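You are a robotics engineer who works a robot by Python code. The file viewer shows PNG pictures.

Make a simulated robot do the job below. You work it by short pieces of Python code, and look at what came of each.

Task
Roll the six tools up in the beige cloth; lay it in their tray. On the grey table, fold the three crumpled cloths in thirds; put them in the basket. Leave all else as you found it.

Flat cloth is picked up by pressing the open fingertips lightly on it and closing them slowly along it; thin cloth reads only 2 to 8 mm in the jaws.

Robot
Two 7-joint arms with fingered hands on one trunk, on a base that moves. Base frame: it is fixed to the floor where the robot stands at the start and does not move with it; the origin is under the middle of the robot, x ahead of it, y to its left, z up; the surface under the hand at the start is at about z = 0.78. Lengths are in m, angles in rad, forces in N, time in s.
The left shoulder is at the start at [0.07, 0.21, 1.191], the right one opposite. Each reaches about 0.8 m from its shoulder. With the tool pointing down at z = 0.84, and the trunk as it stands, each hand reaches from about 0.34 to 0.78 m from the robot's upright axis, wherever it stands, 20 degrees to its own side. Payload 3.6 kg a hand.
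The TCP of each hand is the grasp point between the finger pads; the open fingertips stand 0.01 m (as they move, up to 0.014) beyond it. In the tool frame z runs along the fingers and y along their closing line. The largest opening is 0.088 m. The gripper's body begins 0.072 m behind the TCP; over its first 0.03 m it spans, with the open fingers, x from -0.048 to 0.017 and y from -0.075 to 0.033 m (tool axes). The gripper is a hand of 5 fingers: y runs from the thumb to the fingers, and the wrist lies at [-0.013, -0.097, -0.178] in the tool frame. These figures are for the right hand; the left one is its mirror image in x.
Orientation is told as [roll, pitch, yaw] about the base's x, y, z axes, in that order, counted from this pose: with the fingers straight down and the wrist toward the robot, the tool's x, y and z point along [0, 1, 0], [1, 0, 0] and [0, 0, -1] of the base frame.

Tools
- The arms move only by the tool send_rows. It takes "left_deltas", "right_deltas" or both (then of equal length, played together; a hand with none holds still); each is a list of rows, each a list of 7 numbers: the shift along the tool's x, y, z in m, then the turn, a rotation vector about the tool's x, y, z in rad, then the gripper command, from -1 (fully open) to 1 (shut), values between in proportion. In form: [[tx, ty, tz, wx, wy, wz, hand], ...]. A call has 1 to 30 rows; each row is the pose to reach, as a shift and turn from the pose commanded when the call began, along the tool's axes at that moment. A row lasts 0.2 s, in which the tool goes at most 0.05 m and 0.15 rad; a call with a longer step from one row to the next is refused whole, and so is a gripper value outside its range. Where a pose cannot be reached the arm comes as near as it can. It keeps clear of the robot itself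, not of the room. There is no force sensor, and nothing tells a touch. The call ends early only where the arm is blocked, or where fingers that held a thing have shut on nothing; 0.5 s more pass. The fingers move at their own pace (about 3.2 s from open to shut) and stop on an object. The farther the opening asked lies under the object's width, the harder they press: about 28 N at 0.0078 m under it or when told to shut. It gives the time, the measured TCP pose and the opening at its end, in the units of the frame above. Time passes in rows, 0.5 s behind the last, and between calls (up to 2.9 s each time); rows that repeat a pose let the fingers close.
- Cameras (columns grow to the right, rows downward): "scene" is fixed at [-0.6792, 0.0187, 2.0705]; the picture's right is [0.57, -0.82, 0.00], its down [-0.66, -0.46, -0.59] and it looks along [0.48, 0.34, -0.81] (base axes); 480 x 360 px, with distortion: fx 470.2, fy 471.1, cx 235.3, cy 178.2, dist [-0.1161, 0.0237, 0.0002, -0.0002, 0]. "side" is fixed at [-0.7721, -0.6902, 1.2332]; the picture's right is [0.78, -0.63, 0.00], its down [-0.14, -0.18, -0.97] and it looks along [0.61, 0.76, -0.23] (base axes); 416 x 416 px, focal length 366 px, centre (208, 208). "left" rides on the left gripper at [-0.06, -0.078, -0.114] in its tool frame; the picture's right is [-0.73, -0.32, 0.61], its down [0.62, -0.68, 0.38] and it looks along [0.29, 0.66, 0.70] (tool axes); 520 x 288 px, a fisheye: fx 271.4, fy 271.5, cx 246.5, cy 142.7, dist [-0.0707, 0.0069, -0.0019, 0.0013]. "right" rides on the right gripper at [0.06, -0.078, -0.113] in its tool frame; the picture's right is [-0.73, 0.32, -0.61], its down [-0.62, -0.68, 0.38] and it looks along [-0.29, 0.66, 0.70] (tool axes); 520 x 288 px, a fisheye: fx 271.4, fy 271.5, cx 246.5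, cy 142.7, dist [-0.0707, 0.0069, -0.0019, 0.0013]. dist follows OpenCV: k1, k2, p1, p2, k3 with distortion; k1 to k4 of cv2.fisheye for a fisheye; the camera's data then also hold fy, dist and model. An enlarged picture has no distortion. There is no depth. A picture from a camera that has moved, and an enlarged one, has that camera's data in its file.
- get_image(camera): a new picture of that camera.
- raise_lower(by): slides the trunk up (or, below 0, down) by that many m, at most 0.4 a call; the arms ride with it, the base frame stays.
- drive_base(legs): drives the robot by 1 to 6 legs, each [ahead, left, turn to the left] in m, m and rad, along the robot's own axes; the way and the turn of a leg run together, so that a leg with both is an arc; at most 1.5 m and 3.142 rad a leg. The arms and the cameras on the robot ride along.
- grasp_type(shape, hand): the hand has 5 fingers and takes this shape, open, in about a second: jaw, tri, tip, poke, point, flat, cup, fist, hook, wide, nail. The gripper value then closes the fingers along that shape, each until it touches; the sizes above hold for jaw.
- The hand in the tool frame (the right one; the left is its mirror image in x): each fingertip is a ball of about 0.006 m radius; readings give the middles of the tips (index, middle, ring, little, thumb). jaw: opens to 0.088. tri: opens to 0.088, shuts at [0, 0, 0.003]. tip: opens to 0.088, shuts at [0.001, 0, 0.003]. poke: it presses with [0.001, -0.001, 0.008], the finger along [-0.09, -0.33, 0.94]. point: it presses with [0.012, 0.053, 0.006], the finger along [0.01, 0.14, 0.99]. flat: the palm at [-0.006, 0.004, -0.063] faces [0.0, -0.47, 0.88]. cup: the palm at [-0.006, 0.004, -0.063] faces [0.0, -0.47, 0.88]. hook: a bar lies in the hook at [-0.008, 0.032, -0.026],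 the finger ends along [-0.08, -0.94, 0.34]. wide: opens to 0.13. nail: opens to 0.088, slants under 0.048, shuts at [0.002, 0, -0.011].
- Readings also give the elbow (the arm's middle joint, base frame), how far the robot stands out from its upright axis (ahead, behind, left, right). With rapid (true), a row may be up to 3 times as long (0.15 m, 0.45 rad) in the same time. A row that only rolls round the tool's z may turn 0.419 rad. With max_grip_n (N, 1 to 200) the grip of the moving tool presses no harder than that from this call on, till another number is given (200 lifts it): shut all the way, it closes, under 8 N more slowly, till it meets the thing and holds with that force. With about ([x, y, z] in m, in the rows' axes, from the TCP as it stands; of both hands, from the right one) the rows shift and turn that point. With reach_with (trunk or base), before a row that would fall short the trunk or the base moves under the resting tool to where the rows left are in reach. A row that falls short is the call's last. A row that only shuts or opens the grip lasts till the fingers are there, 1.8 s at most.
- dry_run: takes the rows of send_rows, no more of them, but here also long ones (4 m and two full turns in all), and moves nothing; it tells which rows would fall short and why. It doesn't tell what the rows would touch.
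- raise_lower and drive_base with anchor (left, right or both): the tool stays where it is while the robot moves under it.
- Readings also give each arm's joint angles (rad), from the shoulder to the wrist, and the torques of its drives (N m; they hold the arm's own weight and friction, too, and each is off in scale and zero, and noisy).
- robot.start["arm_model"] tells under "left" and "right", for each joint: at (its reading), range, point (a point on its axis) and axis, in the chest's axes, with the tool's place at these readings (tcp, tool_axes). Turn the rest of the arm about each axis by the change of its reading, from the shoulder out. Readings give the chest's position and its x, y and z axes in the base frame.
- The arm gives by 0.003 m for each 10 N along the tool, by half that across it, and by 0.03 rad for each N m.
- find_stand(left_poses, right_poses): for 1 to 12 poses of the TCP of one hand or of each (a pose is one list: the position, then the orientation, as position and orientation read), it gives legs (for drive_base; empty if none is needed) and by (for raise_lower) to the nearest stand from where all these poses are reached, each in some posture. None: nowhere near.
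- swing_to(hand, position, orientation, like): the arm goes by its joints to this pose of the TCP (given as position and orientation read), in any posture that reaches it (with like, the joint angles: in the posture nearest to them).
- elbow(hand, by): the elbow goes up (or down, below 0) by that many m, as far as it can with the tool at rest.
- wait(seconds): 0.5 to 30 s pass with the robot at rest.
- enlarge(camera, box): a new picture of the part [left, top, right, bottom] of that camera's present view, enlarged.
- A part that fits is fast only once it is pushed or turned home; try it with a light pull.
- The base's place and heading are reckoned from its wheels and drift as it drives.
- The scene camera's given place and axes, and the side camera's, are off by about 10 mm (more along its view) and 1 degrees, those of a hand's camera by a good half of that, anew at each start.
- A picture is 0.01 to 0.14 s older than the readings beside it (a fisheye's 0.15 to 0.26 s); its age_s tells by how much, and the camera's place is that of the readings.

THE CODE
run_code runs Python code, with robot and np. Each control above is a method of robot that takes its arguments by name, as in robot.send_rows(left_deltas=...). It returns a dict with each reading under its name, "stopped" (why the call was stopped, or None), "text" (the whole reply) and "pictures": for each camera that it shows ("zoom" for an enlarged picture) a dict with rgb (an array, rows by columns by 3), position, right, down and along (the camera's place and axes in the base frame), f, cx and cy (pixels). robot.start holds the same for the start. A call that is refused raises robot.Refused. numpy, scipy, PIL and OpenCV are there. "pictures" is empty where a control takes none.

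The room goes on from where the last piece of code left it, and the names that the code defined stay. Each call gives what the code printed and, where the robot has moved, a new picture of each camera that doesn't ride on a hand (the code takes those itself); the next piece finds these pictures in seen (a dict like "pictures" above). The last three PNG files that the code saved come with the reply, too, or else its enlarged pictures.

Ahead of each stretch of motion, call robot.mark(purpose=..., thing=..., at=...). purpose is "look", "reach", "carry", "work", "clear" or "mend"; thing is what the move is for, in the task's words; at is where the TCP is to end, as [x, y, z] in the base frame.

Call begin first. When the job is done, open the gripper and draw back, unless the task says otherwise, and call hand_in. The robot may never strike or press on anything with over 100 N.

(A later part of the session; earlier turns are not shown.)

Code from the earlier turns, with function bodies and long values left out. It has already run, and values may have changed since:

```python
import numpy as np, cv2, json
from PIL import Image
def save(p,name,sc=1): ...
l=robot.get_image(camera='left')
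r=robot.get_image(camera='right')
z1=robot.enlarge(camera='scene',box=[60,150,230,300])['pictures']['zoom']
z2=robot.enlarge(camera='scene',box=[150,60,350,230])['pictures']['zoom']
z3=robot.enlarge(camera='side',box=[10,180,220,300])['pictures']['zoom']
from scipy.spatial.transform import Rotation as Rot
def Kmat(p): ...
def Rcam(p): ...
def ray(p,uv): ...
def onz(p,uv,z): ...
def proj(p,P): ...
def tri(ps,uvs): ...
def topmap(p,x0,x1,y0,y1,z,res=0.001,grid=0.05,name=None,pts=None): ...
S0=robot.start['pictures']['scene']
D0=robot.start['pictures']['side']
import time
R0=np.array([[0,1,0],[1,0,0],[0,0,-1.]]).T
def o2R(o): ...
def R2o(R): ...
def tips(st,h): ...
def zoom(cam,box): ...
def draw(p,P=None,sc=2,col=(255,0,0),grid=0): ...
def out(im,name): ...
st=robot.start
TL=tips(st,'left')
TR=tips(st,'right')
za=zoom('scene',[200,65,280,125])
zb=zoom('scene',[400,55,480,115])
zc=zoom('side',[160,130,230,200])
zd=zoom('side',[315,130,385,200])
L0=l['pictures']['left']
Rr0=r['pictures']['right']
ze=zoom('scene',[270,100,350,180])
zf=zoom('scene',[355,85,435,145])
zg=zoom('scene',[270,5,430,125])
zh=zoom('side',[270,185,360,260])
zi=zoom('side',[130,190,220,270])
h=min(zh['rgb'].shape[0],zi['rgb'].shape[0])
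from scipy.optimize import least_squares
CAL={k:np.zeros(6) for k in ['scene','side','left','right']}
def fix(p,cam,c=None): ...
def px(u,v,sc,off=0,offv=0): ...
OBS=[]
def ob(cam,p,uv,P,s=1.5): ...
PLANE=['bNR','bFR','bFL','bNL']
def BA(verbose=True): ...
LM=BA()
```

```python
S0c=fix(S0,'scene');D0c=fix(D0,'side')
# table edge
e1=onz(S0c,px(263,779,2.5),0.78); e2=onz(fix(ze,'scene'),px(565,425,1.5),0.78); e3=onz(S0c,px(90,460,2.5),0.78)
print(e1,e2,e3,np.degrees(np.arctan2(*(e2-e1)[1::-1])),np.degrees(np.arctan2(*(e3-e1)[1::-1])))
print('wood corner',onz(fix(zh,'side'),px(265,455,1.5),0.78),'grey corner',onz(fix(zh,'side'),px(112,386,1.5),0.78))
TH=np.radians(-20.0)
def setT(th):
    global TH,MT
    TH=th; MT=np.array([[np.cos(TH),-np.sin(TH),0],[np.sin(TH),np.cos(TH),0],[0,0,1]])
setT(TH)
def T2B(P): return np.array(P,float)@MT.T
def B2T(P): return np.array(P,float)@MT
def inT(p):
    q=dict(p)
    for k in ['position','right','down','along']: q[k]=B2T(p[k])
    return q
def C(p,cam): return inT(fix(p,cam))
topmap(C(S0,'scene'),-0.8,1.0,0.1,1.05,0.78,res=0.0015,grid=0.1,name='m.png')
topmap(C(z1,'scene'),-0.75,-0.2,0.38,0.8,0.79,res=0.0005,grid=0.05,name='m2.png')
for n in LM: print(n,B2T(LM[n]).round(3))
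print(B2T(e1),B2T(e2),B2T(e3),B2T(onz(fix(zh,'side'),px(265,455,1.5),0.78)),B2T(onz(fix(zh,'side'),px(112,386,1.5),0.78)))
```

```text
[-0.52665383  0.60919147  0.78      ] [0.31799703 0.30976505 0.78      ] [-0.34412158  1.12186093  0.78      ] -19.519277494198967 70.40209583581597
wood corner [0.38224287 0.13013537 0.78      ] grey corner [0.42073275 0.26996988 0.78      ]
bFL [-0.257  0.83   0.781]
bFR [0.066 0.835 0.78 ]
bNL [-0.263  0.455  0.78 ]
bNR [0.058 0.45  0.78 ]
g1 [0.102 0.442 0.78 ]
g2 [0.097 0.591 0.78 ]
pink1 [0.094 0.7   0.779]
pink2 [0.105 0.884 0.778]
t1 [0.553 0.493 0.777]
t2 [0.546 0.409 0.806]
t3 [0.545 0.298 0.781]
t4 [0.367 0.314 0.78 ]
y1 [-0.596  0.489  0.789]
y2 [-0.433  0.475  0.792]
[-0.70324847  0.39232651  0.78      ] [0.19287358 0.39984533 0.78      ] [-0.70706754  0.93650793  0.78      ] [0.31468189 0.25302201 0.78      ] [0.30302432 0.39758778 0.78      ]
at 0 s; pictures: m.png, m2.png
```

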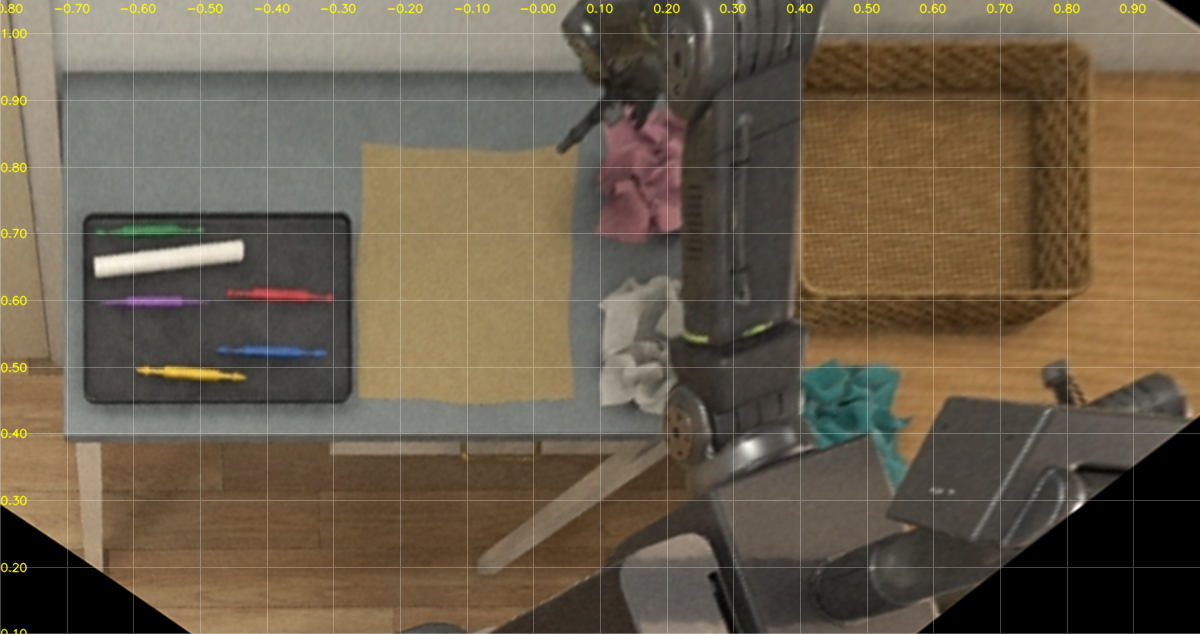

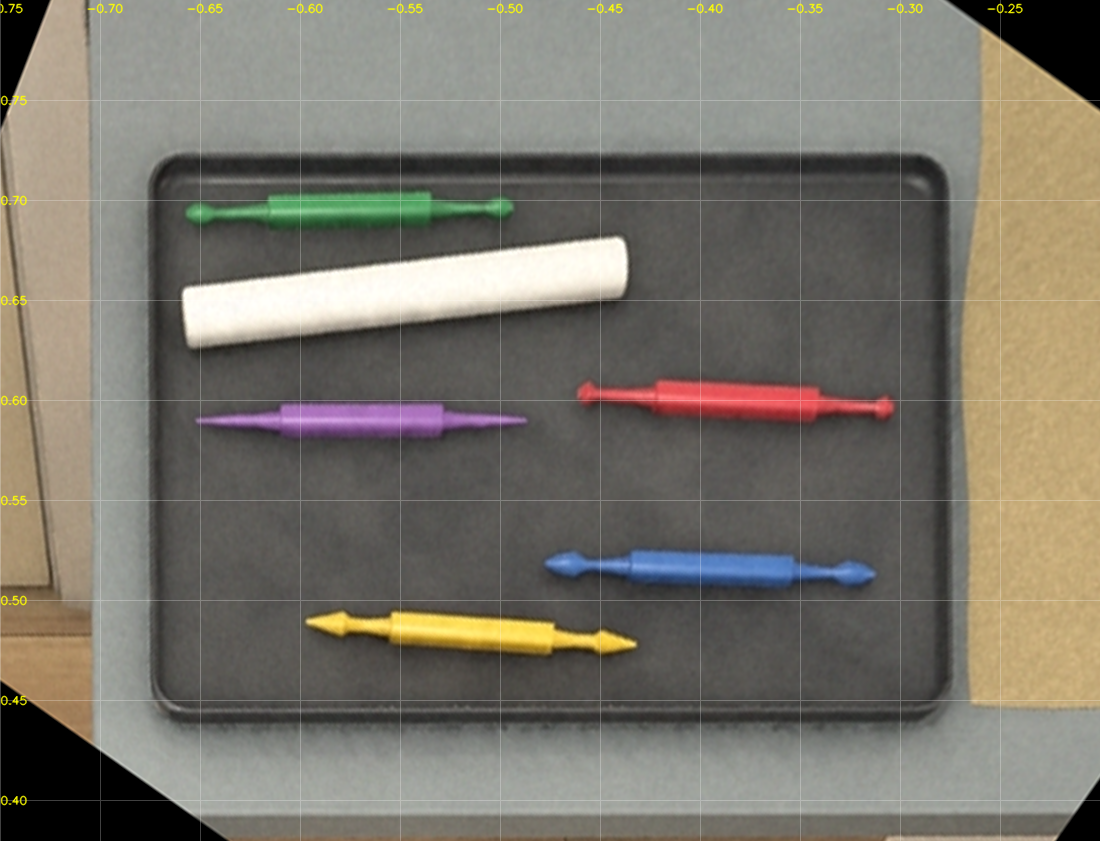

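```python
AM=robot.start['arm_model']
def FK(h,q,full=False):
    m=AM[h]; R=np.eye(3); t=np.zeros(3); pts=[];axs=[]
    for i in range(7):
        a=np.array(m['axis'][i],float);a/=np.linalg.norm(a);p=np.array(m['point'][i],float)
        pts.append(R@p+t);axs.append(R@a)
        Ri=Rot.from_rotvec(a*(q[i]-m['at'][i])).as_matrix()
        t=R@(p-Ri@p)+t; R=R@Ri
    P=R@np.array(m['tcp'])+t; Rt=R@np.array(m['tool_axes']).T
    return (P,Rt,np.array(pts),np.array(axs)) if full else (P,Rt)
def IK(h,P,Rt,q0,it=150,mid=0.02):
    rg=np.array(AM[h]['range']);q=np.array(q0,float);lo=rg[:,0]+0.05;hi=rg[:,1]-0.05
    for k in range(it):
        p,R,pts,axs=FK(h,q,True)
        e=np.r_[P-p,0.25*Rot.from_matrix(Rt@R.T).as_rotvec()]
        if np.linalg.norm(e)<3e-4 and k>20: break
        J=np.vstack([np.cross(axs,p-pts).T,0.25*axs.T])
        w=np.where((q<=lo+1e-6)|(q>=hi-1e-6),0.05,1.0)
        Jw=J*w; Ji=Jw.T@np.linalg.inv(Jw@Jw.T+1e-4*np.eye(6))
        g=-((q-rg.mean(1))/(rg[:,1]-rg[:,0])*2)**3*mid*5
        dq=w*(Ji@e)+(np.eye(7)-np.linalg.pinv(J)@J)@g*(k<it-30)
        dq*=min(1,0.3/np.abs(dq).max())
        q=np.clip(q+dq,lo,hi)
    p,R,pts,axs=FK(h,q,True)
    return q,np.linalg.norm(P-p),np.linalg.norm(Rot.from_matrix(Rt@R.T).as_rotvec()),pts
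# tool orientation in table axes. yaw 0: fingers' side toward the wall; tilt>0: fingertips lean away from the wrist; lean: about the closing axis
RT0=np.array([[-1,0,0],[0,1,0],[0,0,-1.]]).T
def RT(yaw=0,tilt=0,lean=0):
    return Rot.from_euler('z',yaw,degrees=True).as_matrix()@Rot.from_euler('x',tilt,degrees=True).as_matrix()@Rot.from_euler('y',lean,degrees=True).as_matrix()@RT0
print(RT(0,30)[:,2])
def chestT(u,v,zc,head=0):
    Rc=Rot.from_euler('z',90+head,degrees=True).as_matrix(); return np.array([u,v,zc]),Rc
QN={'left':np.array([0.9,1.0,-1.2,1.5,0.0,0.6,0.5]),'right':np.array([0.9,1.0,-1.2,1.5,0.0,0.6,0.5])}
def test(h,stn,P,R,q0=None):
    c,Rc=chestT(*stn)
    q,ep,er,pts=IK(h,Rc.T@(np.array(P)-c),Rc.T@R,QN[h] if q0 is None else q0)
    return q.round(2),round(ep,3),round(er,2),(pts[3]@Rc.T+c).round(2)
for stn in [(-0.2,0.08,1.19),(-0.2,0.12,1.25),(-0.2,0.12,1.19)]:
    print(stn)
    for h,P,R in [('left',(-0.575,0.695,0.79),RT()),('left',(-0.515,0.485,0.79),RT()),('left',(-0.1,0.68,0.79),RT()),('left',(-0.235,0.82,0.785),RT()),('right',(0.035,0.82,0.785),RT()),('left',(-0.235,0.82,0.785),RT(-90)),('right',(0.035,0.82,0.785),RT(90)),('left',(-0.18,0.45,0.80),RT(0,20)),('right',(-0.02,0.45,0.80),RT(0,20)),('right',(-0.39,0.58,0.80),RT(0,0))]:
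        print(h,P,*test(h,stn,P,R))
```

```text
[ 0.         0.5       -0.8660254]
(-0.2, 0.08, 1.19)
left (-0.575, 0.695, 0.79) [ 1.12  0.9  -1.59  1.15  1.13 -0.51  0.52] 0.0 0.0 [-0.63  0.34  1.1 ]
left (-0.515, 0.485, 0.79) [-0.06  1.21 -0.55  2.1   0.38 -0.85  1.  ] 0.0 0.0 [-0.69  0.17  1.07]
left (-0.1, 0.68, 0.79) [ 0.87 -0.2  -1.06  0.82  0.12 -1.11  1.02] 0.0 0.0 [-0.32  0.38  1.01]
left (-0.235, 0.82, 0.785) [ 1.18 -0.17 -2.09  0.13  1.63 -0.56  0.57] 0.055 0.04 [-0.33  0.42  1.06]
right (0.035, 0.82, 0.785) [ 1.17  0.11 -1.67  0.11  1.69 -0.53 -0.01] 0.031 0.02 [0.02 0.43 1.07]
left (-0.235, 0.82, 0.785) [ 1.22  0.1  -1.68  0.42 -0.79  1.    1.59] 0.12 0.11 [-0.41  0.44  1.08]
right (0.035, 0.82, 0.785) [ 1.25  0.35 -1.76  0.39 -0.62  1.16  1.33] 0.12 0.13 [0.09 0.43 1.09]
left (-0.18, 0.45, 0.8) [-0.33 -0.06 -0.74  2.02 -0.9  -1.01  0.75] 0.0 0.0 [-0.37  0.07  0.89]
right (-0.02, 0.45, 0.8) [-0.53  0.29 -0.23  2.3  -0.31 -0.8   0.52] 0.0 0.0 [0.09 0.02 0.92]
right (-0.39, 0.58, 0.8) [ 0.77 -0.35 -1.19  0.97 -0.01 -1.34  1.22] 0.0 0.0 [-0.12  0.35  1.  ]
(-0.2, 0.12, 1.25)
left (-0.575, 0.695, 0.79) [ 0.83  0.91 -1.33  1.18  0.9  -0.48  0.57] 0.0 0.0 [-0.63  0.35  1.11]
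left (-0.515, 0.485, 0.79) [-0.37  0.98 -0.31  2.02  0.23 -0.77  0.84] 0.0 0.0 [-0.66  0.15  1.07]
left (-0.1, 0.68, 0.79) [ 0.67 -0.22 -0.96  0.85 -0.12 -1.05  1.03] 0.0 0.0 [-0.32  0.39  1.03]
left (-0.235, 0.82, 0.785) [ 1.11 -0.18 -2.3   0.17  1.63 -0.45  0.76] 0.032 0.02 [-0.33  0.45  1.1 ]
right (0.035, 0.82, 0.785) [ 1.05  0.2  -1.48  0.3   1.27 -0.45  0.23] 0.012 0.0 [0.05 0.46 1.1 ]
left (-0.235, 0.82, 0.785) [ 1.08  0.11 -1.45  0.49 -1.15  0.85  1.62] 0.086 0.17 [-0.41  0.46  1.11]
right (0.035, 0.82, 0.785) [ 1.12  0.22 -1.68  0.11 -0.65  1.22  1.18] 0.105 0.11 [0.05 0.46 1.12]
left (-0.18, 0.45, 0.8) [-0.51 -0.1  -0.66  1.89 -1.1  -0.76  0.92] 0.0 0.0 [-0.36  0.06  0.97]
right (-0.02, 0.45, 0.8) [-0.69  0.1  -0.13  2.15 -0.3  -0.49  0.34] 0.0 0.0 [0.04 0.02 1.  ]
right (-0.39, 0.58, 0.8) [ 0.6  -0.35 -1.21  0.94 -0.17 -1.26  1.28] 0.0 0.0 [-0.12  0.35  1.03]
(-0.2, 0.12, 1.19)
left (-0.575, 0.695, 0.79) [ 0.96  1.03 -1.41  1.37  0.93 -0.58  0.64] 0.0 0.0 [-0.66  0.34  1.09]
left (-0.515, 0.485, 0.79) [-0.35  1.24 -0.35  2.2   0.28 -0.83  1.07] 0.0 0.0 [-0.7   0.18  1.08]
left (-0.1, 0.68, 0.79) [ 0.75 -0.13 -1.04  1.09  0.02 -1.25  1.04] 0.0 0.0 [-0.34  0.4   0.98]
left (-0.235, 0.82, 0.785) [ 1.11 -0.19 -0.96  0.19  0.45 -0.66  0.59] 0.002 0.0 [-0.33  0.46  1.07]
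right (0.035, 0.82, 0.785) [ 1.13  0.39 -1.46  0.69  1.03 -0.63  0.51] 0.0 0.0 [0.1  0.46 1.07]
left (-0.235, 0.82, 0.785) [ 1.22  0.09 -1.68  0.41 -0.81  1.02  1.59] 0.086 0.08 [-0.41  0.48  1.08]
right (0.035, 0.82, 0.785) [ 1.24  0.38 -1.74  0.43 -0.67  1.16  1.34] 0.085 0.1 [0.1  0.47 1.09]
left (-0.18, 0.45, 0.8) [-0.46 -0.05 -0.77  2.08 -1.   -0.97  0.79] 0.0 0.0 [-0.37  0.07  0.91]
right (-0.02, 0.45, 0.8) [-0.69  0.24 -0.2   2.37 -0.34 -0.71  0.48] 0.0 0.0 [0.08 0.02 0.94]
right (-0.39, 0.58, 0.8) [ 0.5  -0.35 -1.    1.16 -0.32 -1.36  1.07] 0.011 0.03 [-0.12  0.34  0.95]
at 0 s; pictures: none, as the robot has not moved
```

```python
ta=zoom('scene',[68,185,148,245]); tb=zoom('scene',[118,190,208,270]); tc=zoom('side',[30,195,100,265]); td=zoom('side',[85,195,155,265])
out(np.hstack([draw(ta,None,1.5),draw(tb,None,1.5)]),'a.png'); out(np.hstack([draw(tc,None,1.7),draw(td,None,1.7)]),'b.png')
out(draw(robot.get_image(camera='side')['pictures']['side'],None,2.2),'c.png')
```

```text
at 0 s; pictures: a.png, b.png, c.png
```

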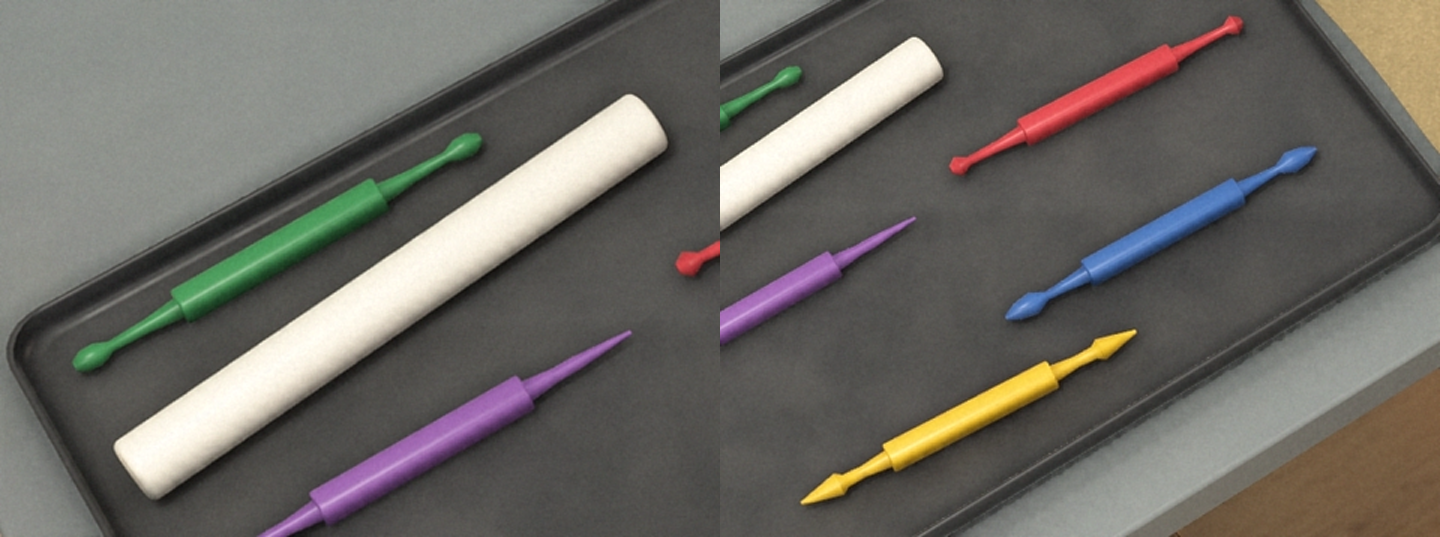

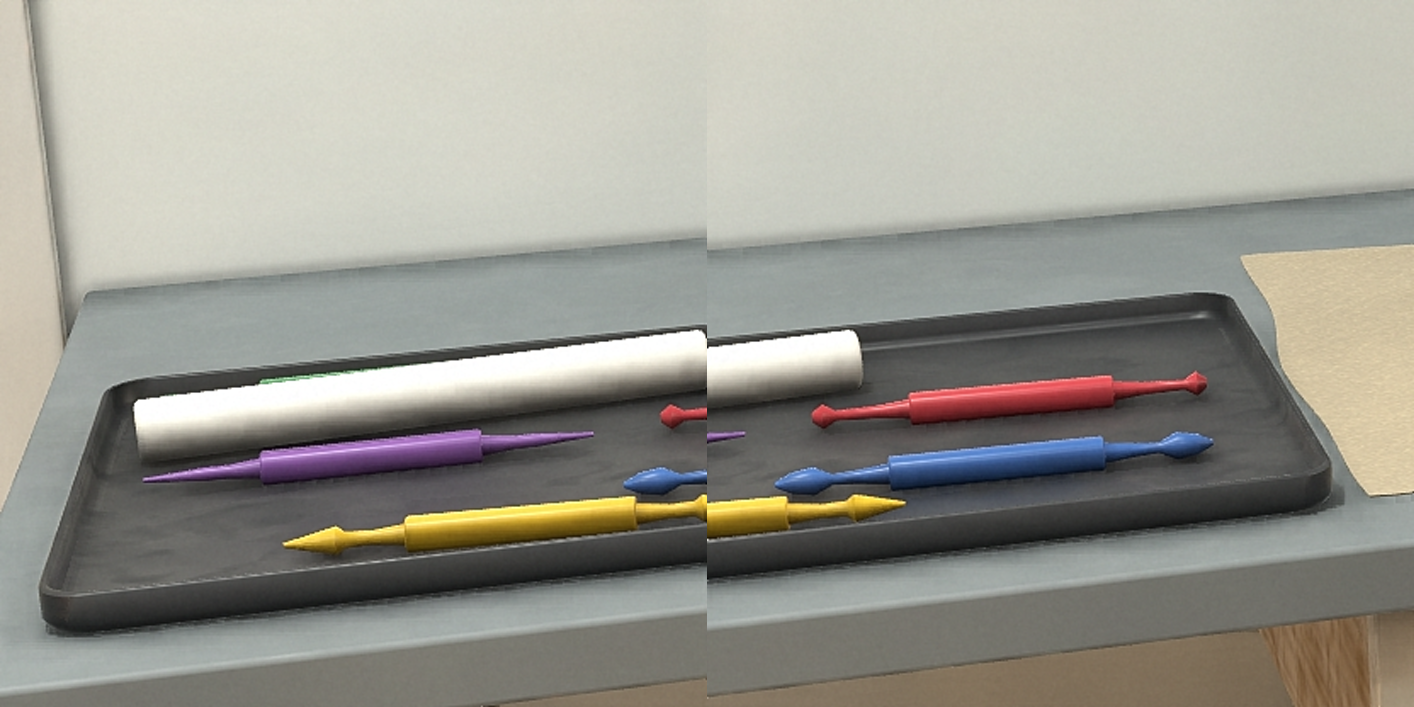

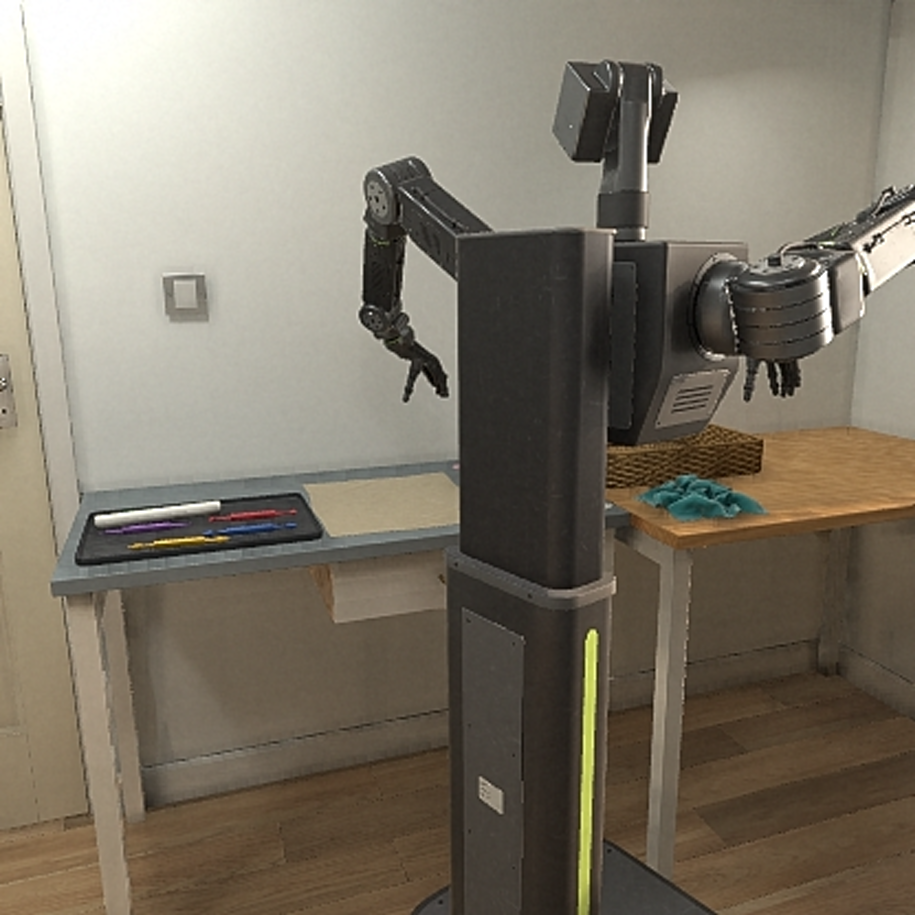

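```python
A_,B_,C_,D_=C(ta,'scene'),C(tb,'scene'),C(tc,'side'),C(td,'side')
for n,a,b in [('purpleR',(A_,px(631,332,1.5)),(C_,px(594,435,1.7))),('redL',(B_,px(958,165,1.5,720)),(D_,px(824,416,1.7,707))),('redR',(B_,px(1234,25,1.5,720)),(D_,px(1197,382,1.7,707))),('yelR',(B_,px(1137,331,1.5,720)),(D_,px(906,503,1.7,707))),('yelL',(B_,px(801,504,1.5,720)),(C_,px(283,546,1.7))),('bluR',(B_,px(1316,150,1.5,720)),(D_,px(1214,441,1.7,707))),('bluL',(B_,px(1005,319,1.5,720)),(D_,px(774,485,1.7,707)))]:
    X,e=tri([a[0],b[0]],[a[1],b[1]]);print(n,X.round(4),e)
TOOLS={}
zt=0.791
for n,p,a,b,off,z in [('green',A_,(74,363),(483,139),0,zt),('pin',A_,(134,470),(650,119),0,0.797),('red',B_,(950,169),(1243,21),720,zt),('blue',B_,(1005,319),(1316,150),720,zt),('yellow',B_,(801,504),(1137,331),720,zt),('purple',C(z1,'scene'),(112*1.5,236*1.5),(229*1.5,171*1.5),0,zt)]:
    P1=onz(p,px(*a,1.5,off),z);P2=onz(p,px(*b,1.5,off),z);d=P2-P1
    TOOLS[n]=((P1+P2)/2,np.degrees(np.arctan2(d[1],d[0])));print(n,TOOLS[n][0].round(4),round(TOOLS[n][1],1),np.linalg.norm(d).round(3))
print('pin dia',np.linalg.norm(onz(A_,px(113,446,1.5),0.797)-onz(A_,px(156,500,1.5),0.797)),'handle',np.linalg.norm(onz(A_,px(172,293,1.5),zt)-onz(A_,px(191,321,1.5),zt)))

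ST=dict(robot.start)
CMD={h:(B2T(ST[h+'_position']),MT.T@o2R(ST[h+'_orientation'])) for h in('left','right')}
GR={'left':-1.,'right':-1.}
def g_of(w): return float(np.clip(1-2*w/0.088,-1,1))
def pose(h,st=None):
    st=ST if st is None else st
    return B2T(st[h+'_position']),MT.T@o2R(st[h+'_orientation'])
def tipsT(h): return B2T(tips(ST,h))
def upd(r,resync=False):
    global ST
    ST={**ST,**{k:v for k,v in r.items() if k!='pictures'}}
    if resync or r.get('stopped'):
        for h in CMD: CMD[h]=pose(h)
    return r
def show(hs=('left','right')):
    for h in hs:
        P,R=pose(h);e=P-CMD[h][0];er=np.degrees(Rot.from_matrix(R@CMD[h][1].T).as_rotvec())
        print(h,P.round(4),'err mm',(e*1e3).round(1),'deg',er.round(1),'w',ST[h+'_width'],'q',ST[h+'_joint angles'],'tq',ST[h+'_joint torques'],'elb',B2T(ST[h+'_elbow']).round(2))
    print('t',ST['time'],'chest',B2T(ST['chest position']).round(3),'stopped',ST.get('stopped'))
def mark(purpose,thing,P): robot.mark(purpose=purpose,thing=thing,at=[round(float(x),4) for x in T2B(P)])
def rows_of(h,path):
    P0,Q0=CMD[h]
    return [[*map(float,Q0.T@(np.array(P)-P0)),*map(float,Rot.from_matrix(Q0.T@R).as_rotvec()),float(g)] for P,R,g in path]
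def send(left=None,right=None,dry=False,**kw):
    paths={h:list(p) for h,p in(('left',left),('right',right)) if p is not None}
    n=max(len(p) for p in paths.values())
    for h in paths: paths[h]+= [paths[h][-1]]*(n-len(paths[h]))
    if dry:
        idx=np.unique(np.linspace(0,n-1,min(n,30)).round().astype(int))
        return robot.dry_run(**{h+'_deltas':rows_of(h,[p[i] for i in idx]) for h,p in paths.items()})['text']
    k=int(np.ceil(n/30)); cuts=np.linspace(0,n,k+1).round().astype(int)
    for a,b in zip(cuts[:-1],cuts[1:]):
        r=robot.send_rows(**{h+'_deltas':rows_of(h,p[a:b]) for h,p in paths.items()},**kw)
        for h,p in paths.items(): CMD[h]=(np.array(p[b-1][0],float),p[b-1][1]);GR[h]=p[b-1][2]
        upd(r)
        if r.get('stopped'): print('STOPPED',r['stopped']);break
    return r
from scipy.spatial.transform import Slerp
from scipy.interpolate import PchipInterpolator
def spline(h,wps,step=0.035,rstep=0.12,n=None,start=None,ease=True):
    # smooth path through waypoints (P,R,g); None keeps the former value
    W=[(CMD[h][0],CMD[h][1],GR[h]) if start is None else start]
    for w in wps:
        w=list(w)+[None]*(3-len(w)); W.append(tuple(W[-1][i] if w[i] is None else w[i] for i in range(3)))
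    Ps=np.array([w[0] for w in W],float);Rs=Rot.from_matrix([w[1] for w in W]);gs=np.array([w[2] for w in W],float)
    d=np.maximum.reduce([np.linalg.norm(np.diff(Ps,axis=0),axis=1)/step,(Rs[:-1].inv()*Rs[1:]).magnitude()/rstep,np.full(len(W)-1,1e-3)])
    s=np.r_[0,np.cumsum(d)];fp=PchipInterpolator(s,Ps);fr=Slerp(s,Rs)
    N=n or int(np.ceil(s[-1]*1.1))+(2 if ease else 0)
    while True:
        w=np.ones(N)
        if ease and N>=4: w[0]=w[-1]=0.35;w[1]=w[-2]=0.75
        t=np.clip(np.cumsum(w)/w.sum()*s[-1],0,s[-1])
        pp=fp(np.r_[0,t]);rr=fr(np.r_[0,t])
        if np.linalg.norm(np.diff(pp,axis=0),axis=1).max()<0.049 and (rr[:-1].inv()*rr[1:]).magnitude().max()<0.147: break
        N+=1
    return [(fp(x),fr(x).as_matrix(),float(np.interp(x,s,gs))) for x in t]
def look(cam): return C(robot.get_image(camera=cam)['pictures'][cam],cam)
th=np.radians(70)+0.003; d=T2B([-0.17,0.13,0])[:2]-[-0.0007,0.0013]
V=np.array([[np.sin(th),-(1-np.cos(th))],[1-np.cos(th),np.sin(th)]])/th
LEG=[*np.linalg.solve(V,d),th];print(LEG)
print(robot.find_stand(left_poses=[[*T2B([-0.575,0.695,0.79]),*R2o(MT@RT())],[*T2B([-0.235,0.82,0.785]),*R2o(MT@RT())]],right_poses=[[*T2B([0.035,0.82,0.785]),*R2o(MT@RT())]])['text'])
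```

```text
purpleR [-0.4873  0.5896  0.7894] [0.0001, 0.0001]
redL [-0.4568  0.6033  0.7899] [0.0, 0.0]
redR [-0.3084  0.5948  0.7908] [0.0, 0.0]
yelR [-0.4321  0.4766  0.7905] [0.0003, 0.0003]
yelL [-0.5974  0.4887  0.7898] [0.0002, 0.0002]
bluR [-0.3133  0.5109  0.7909] [0.0002, 0.0002]
bluL [-0.4785  0.5174  0.7901] [0.0001, 0.0001]
green [-0.5751  0.6933  0.791 ] 0.2 0.163
pin [-0.5482  0.6489  0.797 ] 6.6 0.218
red [-0.3824  0.5984  0.791 ] -3.2 0.158
blue [-0.396   0.5139  0.791 ] -2.1 0.165
yellow [-0.5146  0.4822  0.791 ] -4.0 0.166
purple [-0.5697  0.5888  0.791 ] -0.6 0.169
pin dia 0.028753911506409758 handle 0.014836002593289894
[np.float64(0.009724524503222483), np.float64(0.2262163916497654), np.float64(1.2247304763960305)]
legs: [[0.0, 0.3, 0.0], [0.0, 0.0, 1.047]]
by: 0.0
at 0 s; pictures: scene, side
```

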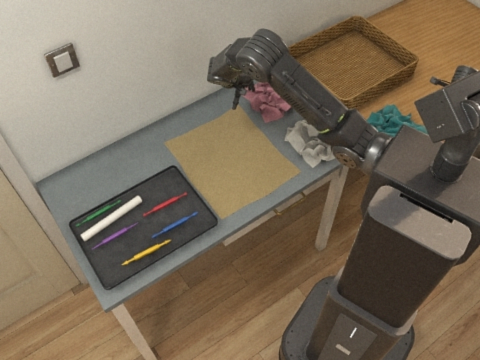

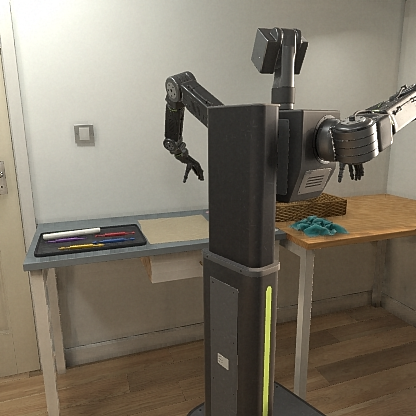

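```python
mark('reach','the six tools in their tray',[-0.81,0.35,0.985])
r=upd(robot.drive_base(legs=[[float(x) for x in LEG]]),True); print(r['text']); show()
L1=robot.get_image(camera='left')['pictures']['left'];R1=robot.get_image(camera='right')['pictures']['right']
out(np.vstack([draw(fix(L1,'left'),tips(ST,'left')),draw(fix(R1,'right'),tips(ST,'right'))]),'c.png')
```

```text
time: 3.5
left_position: [-0.6599, 0.5927, 0.986]
left_orientation: [-0.003, 0.0, 1.246]
left_width: 0.0877
left_shape: jaw
left_fingertips: [[-0.0048, 0.0496, 0.002], [0.0086, 0.0502, 0.0032], [0.0226, 0.0502, 0.0002], [0.036, 0.0479, -0.0157], [0.0001, -0.0496, 0.0008]]
left_joint angles: [0.229, 2.288, -1.447, 1.655, 0.532, 0.675, 1.227]
left_joint torques: [0.05, 13.26, 0.91, -2.2, 0.22, 0.25, -0.06]
left_elbow: [-0.544, 0.36, 1.367]
right_position: [-0.0214, 0.7172, 1.0194]
right_orientation: [-0.002, 0.003, 1.248]
right_width: 0.0877
right_shape: jaw
right_fingertips: [[0.0047, 0.0491, 0.0019], [-0.0084, 0.0504, 0.0023], [-0.0233, 0.0497, -0.0003], [-0.0365, 0.0477, -0.0168], [0.0, -0.0506, 0.0009]]
right_joint angles: [1.92, 0.073, -1.948, 1.599, -1.899, 1.197, -1.497]
right_joint torques: [10.45, 0.48, 3.64, -0.7, -0.46, 0.0, 0.0]
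right_elbow: [0.192, 0.462, 1.286]
trunk travel left (down, up): [-0.726, 0.214]
robot x, y, heading: [-0.1178, 0.1854, 1.243]
stands out: [0.6, 0.27, 0.71, 0.27]
chest position: [-0.1192, 0.1863, 1.1906]
chest axes: [[0.3174, 0.9483, -0.002], [-0.9483, 0.3174, -0.0017], [-0.001, 0.0024, 1.0]]
left [-0.8228  0.3313  0.986 ] err mm [0. 0. 0.] deg [0. 0. 0.] w 0.0877 q [0.229, 2.288, -1.447, 1.655, 0.532, 0.675, 1.227] tq [0.05, 13.26, 0.91, -2.2, 0.22, 0.25, -0.06] elb [-0.63  0.15  1.37]
right [-0.2654  0.6666  1.0194] err mm [0. 0. 0.] deg [0. 0. 0.] w 0.0877 q [1.92, 0.073, -1.948, 1.599, -1.899, 1.197, -1.497] tq [10.45, 0.48, 3.64, -0.7, -0.46, 0.0, 0.0] elb [0.02 0.5  1.29]
t 3.5 chest [-0.176  0.134  1.191] stopped None
at 4 s; pictures: scene, side, c.png
```

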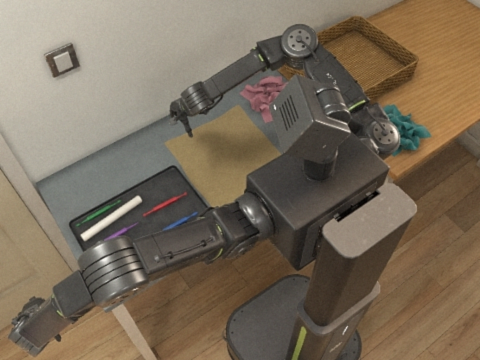

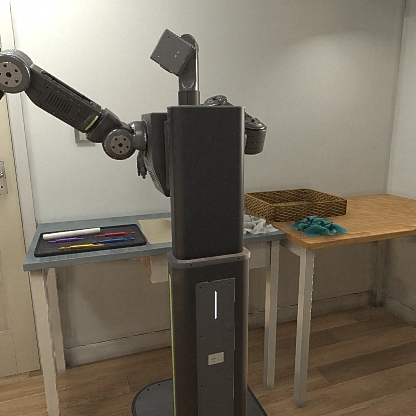

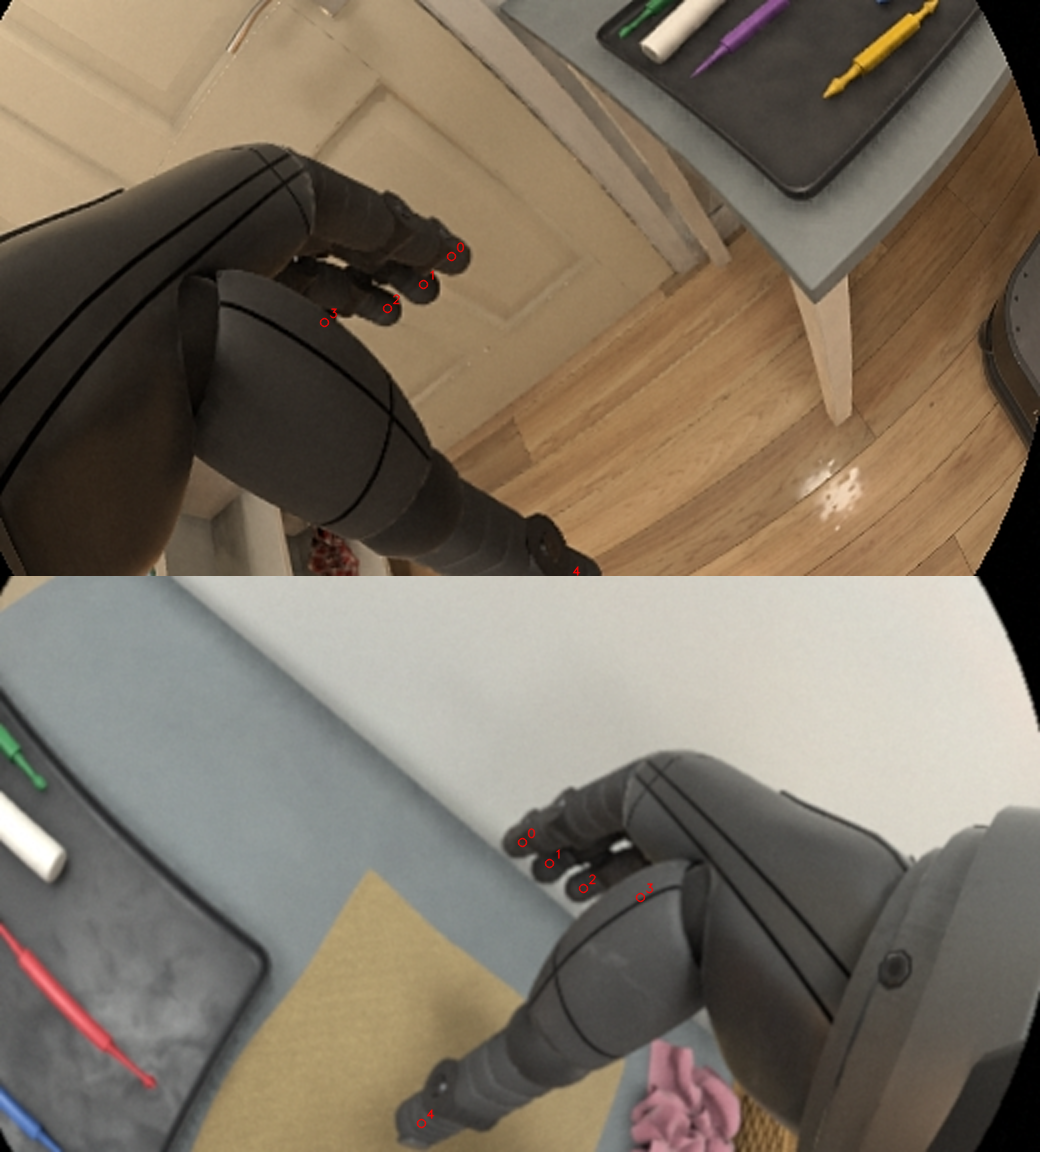

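```python
zj=zoom('scene',[155,85,235,145])
TL1=tips(ST,'left');TR1=tips(ST,'right')
def crop(p,box,sc=6,P=None):
    im=draw(p,P,sc); a=im[box[1]*sc:box[3]*sc,box[0]*sc:box[2]*sc].copy()
    for x in range((box[0]//10+1)*10,box[2],10):
        u=int((x+0.5-box[0])*sc); cv2.line(a,(u,0),(u,8),(255,255,0),1)
        if x%20==0: cv2.putText(a,str(x),(u-12,20),cv2.FONT_HERSHEY_SIMPLEX,0.4,(255,255,0),1,cv2.LINE_AA)
    for y in range((box[1]//10+1)*10,box[3],10):
        v=int((y+0.5-box[1])*sc); cv2.line(a,(0,v),(8,v),(255,255,0),1)
        if y%20==0: cv2.putText(a,str(y),(10,v+4),cv2.FONT_HERSHEY_SIMPLEX,0.4,(255,255,0),1,cv2.LINE_AA)
    return a
out(draw(fix(zj,'scene'),TR1,2),'a.png')
out(crop(L1,[290,0,490,160],5),'b.png'); out(crop(R1,[0,60,230,288],4),'c.png')
```

```text
at 4 s; pictures: a.png, b.png, c.png
```

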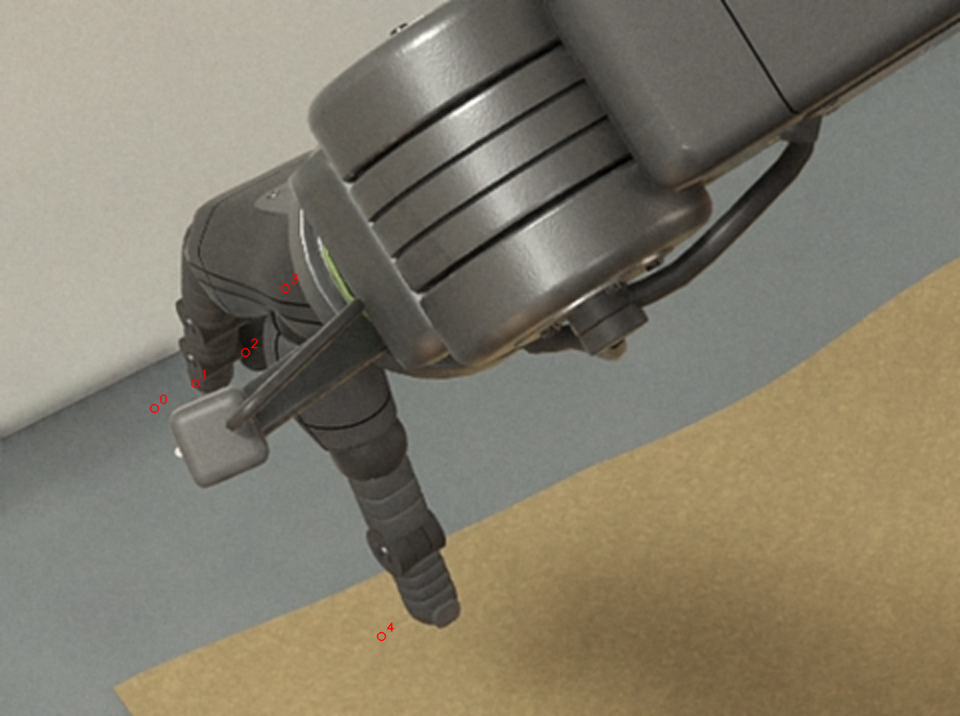

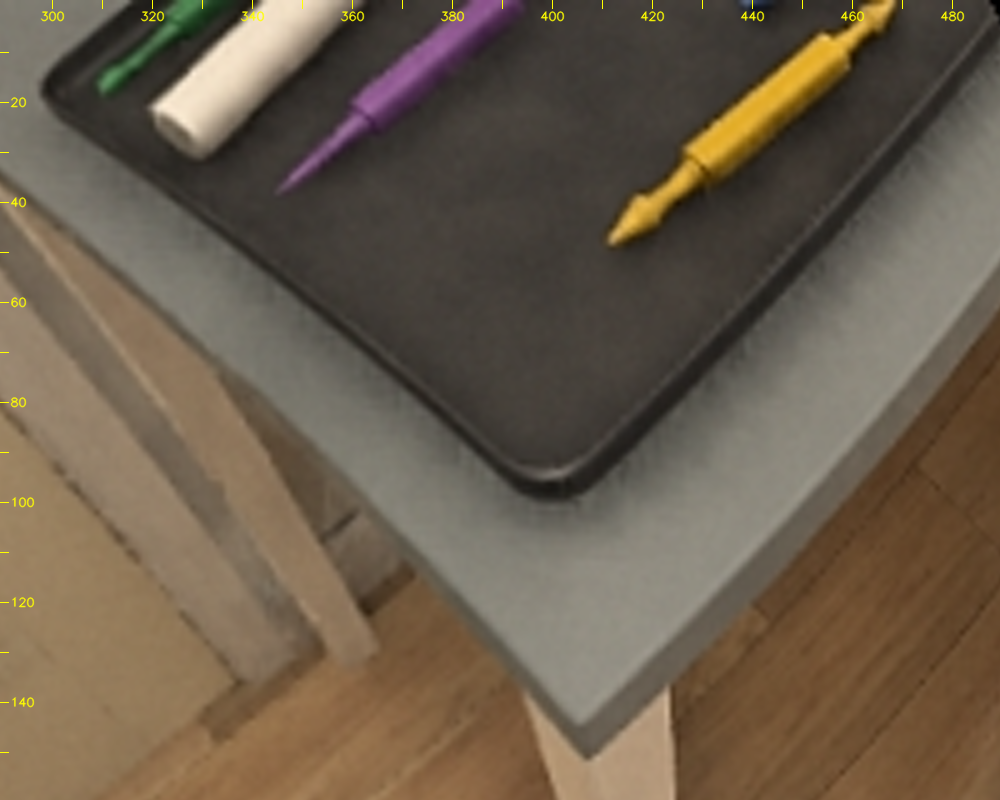

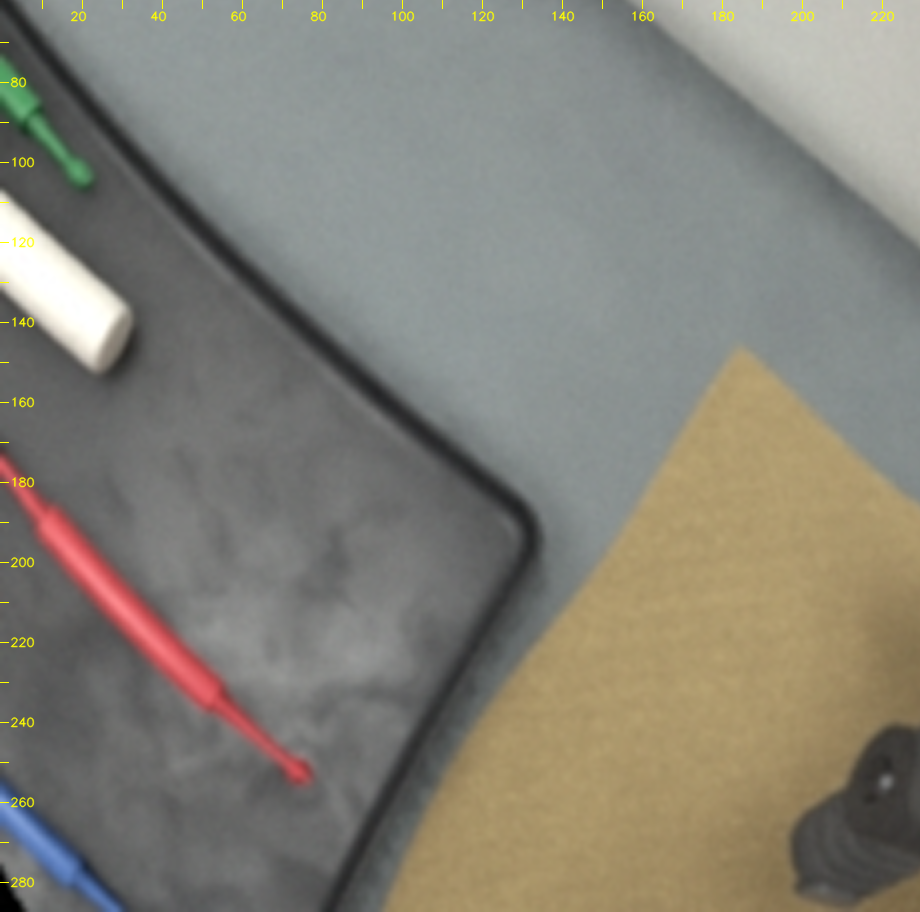

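```python
OBS=[o+(0,) for o in OBS]
def ob(cam,p,uv,P,s=1.5,k=0): OBS.append((cam,p,np.array(uv,float),P,s,k))
DR={0:np.zeros(3),1:np.zeros(3)}; DC={0:np.zeros(3),1:np.array([-0.1178,0.1854,0])}
def drift(k,d=None):
    d=DR[k] if d is None else d
    Rz=Rot.from_euler('z',d[2]).as_matrix(); return Rz,DC[k]-Rz@DC[k]+[d[0],d[1],0]
def xf(p,Rz,t):
    q=dict(p); q['position']=Rz@p['position']+t
    for k in['right','down','along']: q[k]=Rz@p[k]
    return q
def camw(o,c=None,d=None):
    q=fix(o[1],o[0],c)
    return xf(q,*drift(o[5],d)) if o[0] in('left','right') else q
def BA(verbose=True):
    names=sorted({o[3] for o in OBS if isinstance(o[3],str)})
    X0=[]
    for n in names:
        oo=[o for o in OBS if isinstance(o[3],str) and o[3]==n]
        X0.append(tri([camw(o) for o in oo],[o[2] for o in oo])[0])
    cams=list(CAL);ks=[k for k in DR if k>0];n0=25+3*len(ks)
    def f(x,show=False):
        c={k:x[6*i:6*i+6] for i,k in enumerate(cams)}; Pn=dict(zip(names,x[n0:].reshape(-1,3))); res=[]
        dd={0:np.zeros(3),**{k:x[25+3*i:28+3*i] for i,k in enumerate(ks)}}
        for o in OBS:
            cam,p,uv,P,s,k=o
            if isinstance(P,str): X=Pn[P]
            else: Rz,t=drift(k,dd[k]);X=Rz@P+t
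            e=(proj(camw(o,c[cam],dd[k]),X)-uv); res+=list(e/s)
            if show and np.abs(e/s).max()>2: print(cam,P,e.round(1))
        for k in cams:
            sg=np.array([.01,.01,.02,.017,.017,.017]) if k in('scene','side') else np.array([.005,.005,.01,.01,.01,.01])
            res+=list(c[k]/sg)
        for k in ks: res+=list(dd[k]/0.03)
        for n in PLANE: res.append((Pn[n][2]-x[24])/0.001)
        return np.array(res)
    s=least_squares(f,np.r_[np.concatenate([CAL[k] for k in cams]),0.78,np.concatenate([DR[k] for k in ks]),np.ravel(X0)],loss='soft_l1',x_scale=0.01,max_nfev=25)
    for i,k in enumerate(cams): CAL[k]=s.x[6*i:6*i+6]
    for i,k in enumerate(ks): DR[k]=s.x[25+3*i:28+3*i]
    LM=dict(zip(names,s.x[n0:].reshape(-1,3)))
    if verbose:
        f(s.x,True); cov=np.linalg.inv(s.jac.T@s.jac)
        print('cost',s.cost,'z',s.x[24],'+-',np.sqrt(cov[24,24]),'drift',DR)
        for k in cams: print(k,CAL[k].round(4))
        print({n:(LM[n]@MT).round(4).tolist() for n in names})
    return LM
ob('scene',zj,px(434,600,2),TR1[4],1.5,1);ob('scene',zj,px(207,372,2),TR1[0],2,1)
ob('scene',zj,px(113,686,2),'bFL');ob('right',R1,(184.2,145.0),'bFL',0.7,1)
ob('scene',tb,px(1234,25,1.5,720),'redR');ob('side',td,px(1197,382,1.7,707),'redR');ob('right',R1,(74,252.3),'redR',0.7,1)
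ob('scene',ta,px(466,145,1.5),'grR');ob('right',R1,(19.3,102.5),'grR',0.7,1)
ob('scene',ta,px(91,356,1.5),'grL');ob('left',L1,(311.8,15.3),'grL',0.7,1)
ob('scene',tb,px(801,504,1.5,720),'y1');ob('side',tc,px(283,546,1.7),'y1');ob('left',L1,(410.8,48.4),'y1',0.7,1)
ob('scene',z1,(112,236),'puL');ob('side',tc,px(143,481,1.7),'puL');ob('left',L1,(344.7,38.3),'puL',0.7,1)
ob('scene',ta,px(631,332,1.5),'puR');ob('side',tc,px(594,435,1.7),'puR')
ob('scene',S0,px(263,779,2.5),'tNL',0.7);ob('side',z3,(26,256),'tNL',1);ob('left',L1,(405.5,145),'tNL',0.7,1)
PLANE.append('tNL')
t0=time.time();LM=BA();print(time.time()-t0)
STN=1
def setstation(k):
    global STN,MD,TD
    old={h:(T2B(CMD[h][0]),MD@CMD[h][1]) for h in CMD}
    STN=k;Rz,t=drift(k);MD=Rz.T@MT;TD=-Rz.T@t     # reported base = MD@T+TD
    for h in CMD: CMD[h]=(B2T(old[h][0]),MD.T@old[h][1])
MD=MT.copy();TD=np.zeros(3)
def T2B(P): return np.array(P,float)@MD.T+TD
def B2T(P): return (np.array(P,float)-TD)@MD
def pose(h,st=None):
    st=ST if st is None else st
    return B2T(st[h+'_position']),MD.T@o2R(st[h+'_orientation'])
def C(p,cam):
    q=fix(p,cam)
    return xf(q,MD.T,-MD.T@TD) if cam in('left','right') else xf(q,MT.T,np.zeros(3))
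setstation(1);show()
```

```text
cost 17.07442903659902 z 0.7804355129814868 +- 0.0018024513040741956 drift {0: array([0., 0., 0.]), 1: array([ 0.00716848, -0.00202628, -0.01805317])}
scene [ 0.0041 -0.0083  0.0135 -0.0172 -0.0201  0.006 ]
side [ 0.0002 -0.0062  0.0119  0.003  -0.0065  0.0078]
left [ 0.0021  0.0011  0.0186  0.003  -0.0002  0.0079]
right [ 0.0006 -0.0026 -0.0043 -0.0046  0.0044  0.0147]
{'bFL': [-0.2566, 0.8324, 0.7805], 'bFR': [0.0658, 0.8341, 0.7805], 'bNL': [-0.2625, 0.4552, 0.7804], 'bNR': [0.0584, 0.4496, 0.7804], 'g1': [0.1026, 0.4416, 0.7795], 'g2': [0.0976, 0.5908, 0.7799], 'grL': [-0.6506, 0.6911, 0.7916], 'grR': [-0.5001, 0.694, 0.7911], 'pink1': [0.0936, 0.6996, 0.7784], 'pink2': [0.1046, 0.8833, 0.7788], 'puL': [-0.6525, 0.5881, 0.7902], 'puR': [-0.4872, 0.5887, 0.7898], 'redR': [-0.3084, 0.5939, 0.7912], 't1': [0.5555, 0.4943, 0.7746], 't2': [0.5461, 0.4098, 0.8055], 't3': [0.5453, 0.2982, 0.7808], 't4': [0.3671, 0.3149, 0.7802], 'tNL': [-0.7024, 0.3936, 0.7804], 'y1': [-0.597, 0.4877, 0.7902], 'y2': [-0.4332, 0.4742, 0.7923]}
2.47515869140625
left [-0.8117  0.3435  0.986 ] err mm [ 0. -0.  0.] deg [ 0. -0. -0.] w 0.0877 q [0.229, 2.288, -1.447, 1.655, 0.532, 0.675, 1.227] tq [0.05, 13.26, 0.91, -2.2, 0.22, 0.25, -0.06] elb [-0.63  0.16  1.37]
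right [-0.2483  0.6687  1.0194] err mm [0. 0. 0.] deg [-0.  0.  0.] w 0.0877 q [1.92, 0.073, -1.948, 1.599, -1.899, 1.197, -1.497] tq [10.45, 0.48, 3.64, -0.7, -0.46, 0.0, 0.0] elb [0.04 0.5  1.29]
t 3.5 chest [-0.168  0.135  1.191] stopped None
at 4 s; pictures: none, as the robot has not moved
```

```python
for n in TOOLS: TOOLS[n]=(TOOLS[n][0]+[0,-0.0007,0],TOOLS[n][1])
c,a=TOOLS['red']
pl=spline('left',[([-0.52,0.53,0.92],RT(a),g_of(0.05)),([c[0],c[1],0.845],RT(a),g_of(0.034))],step=0.04)
pr=spline('right',[([0.13,0.74,0.93],RT(30,10),-1)],n=len(pl))
print(len(pl),send(pl,pr,dry=True))
```

```text
17 right hand would fall short: row 16, 17 (row 16: joint 7 at its end (1 is at the shoulder); short by 0.014 m and 0.017 rad; another posture of the arm reaches the last pose; with reach_with the robot looks for a place from which the rows are in reach)
left fingertips at the last pose, as now bent (base frame): [[-0.148, 0.736, 0.844], [-0.161, 0.743, 0.843], [-0.174, 0.748, 0.846], [-0.186, 0.751, 0.862], [-0.19, 0.647, 0.845]]
right fingertips at the last pose, as now bent (base frame): [[0.345, 0.707, 0.937], [0.359, 0.711, 0.936], [0.373, 0.713, 0.939], [0.386, 0.711, 0.954], [0.369, 0.612, 0.921]]
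at 4 s; pictures: scene, side
```

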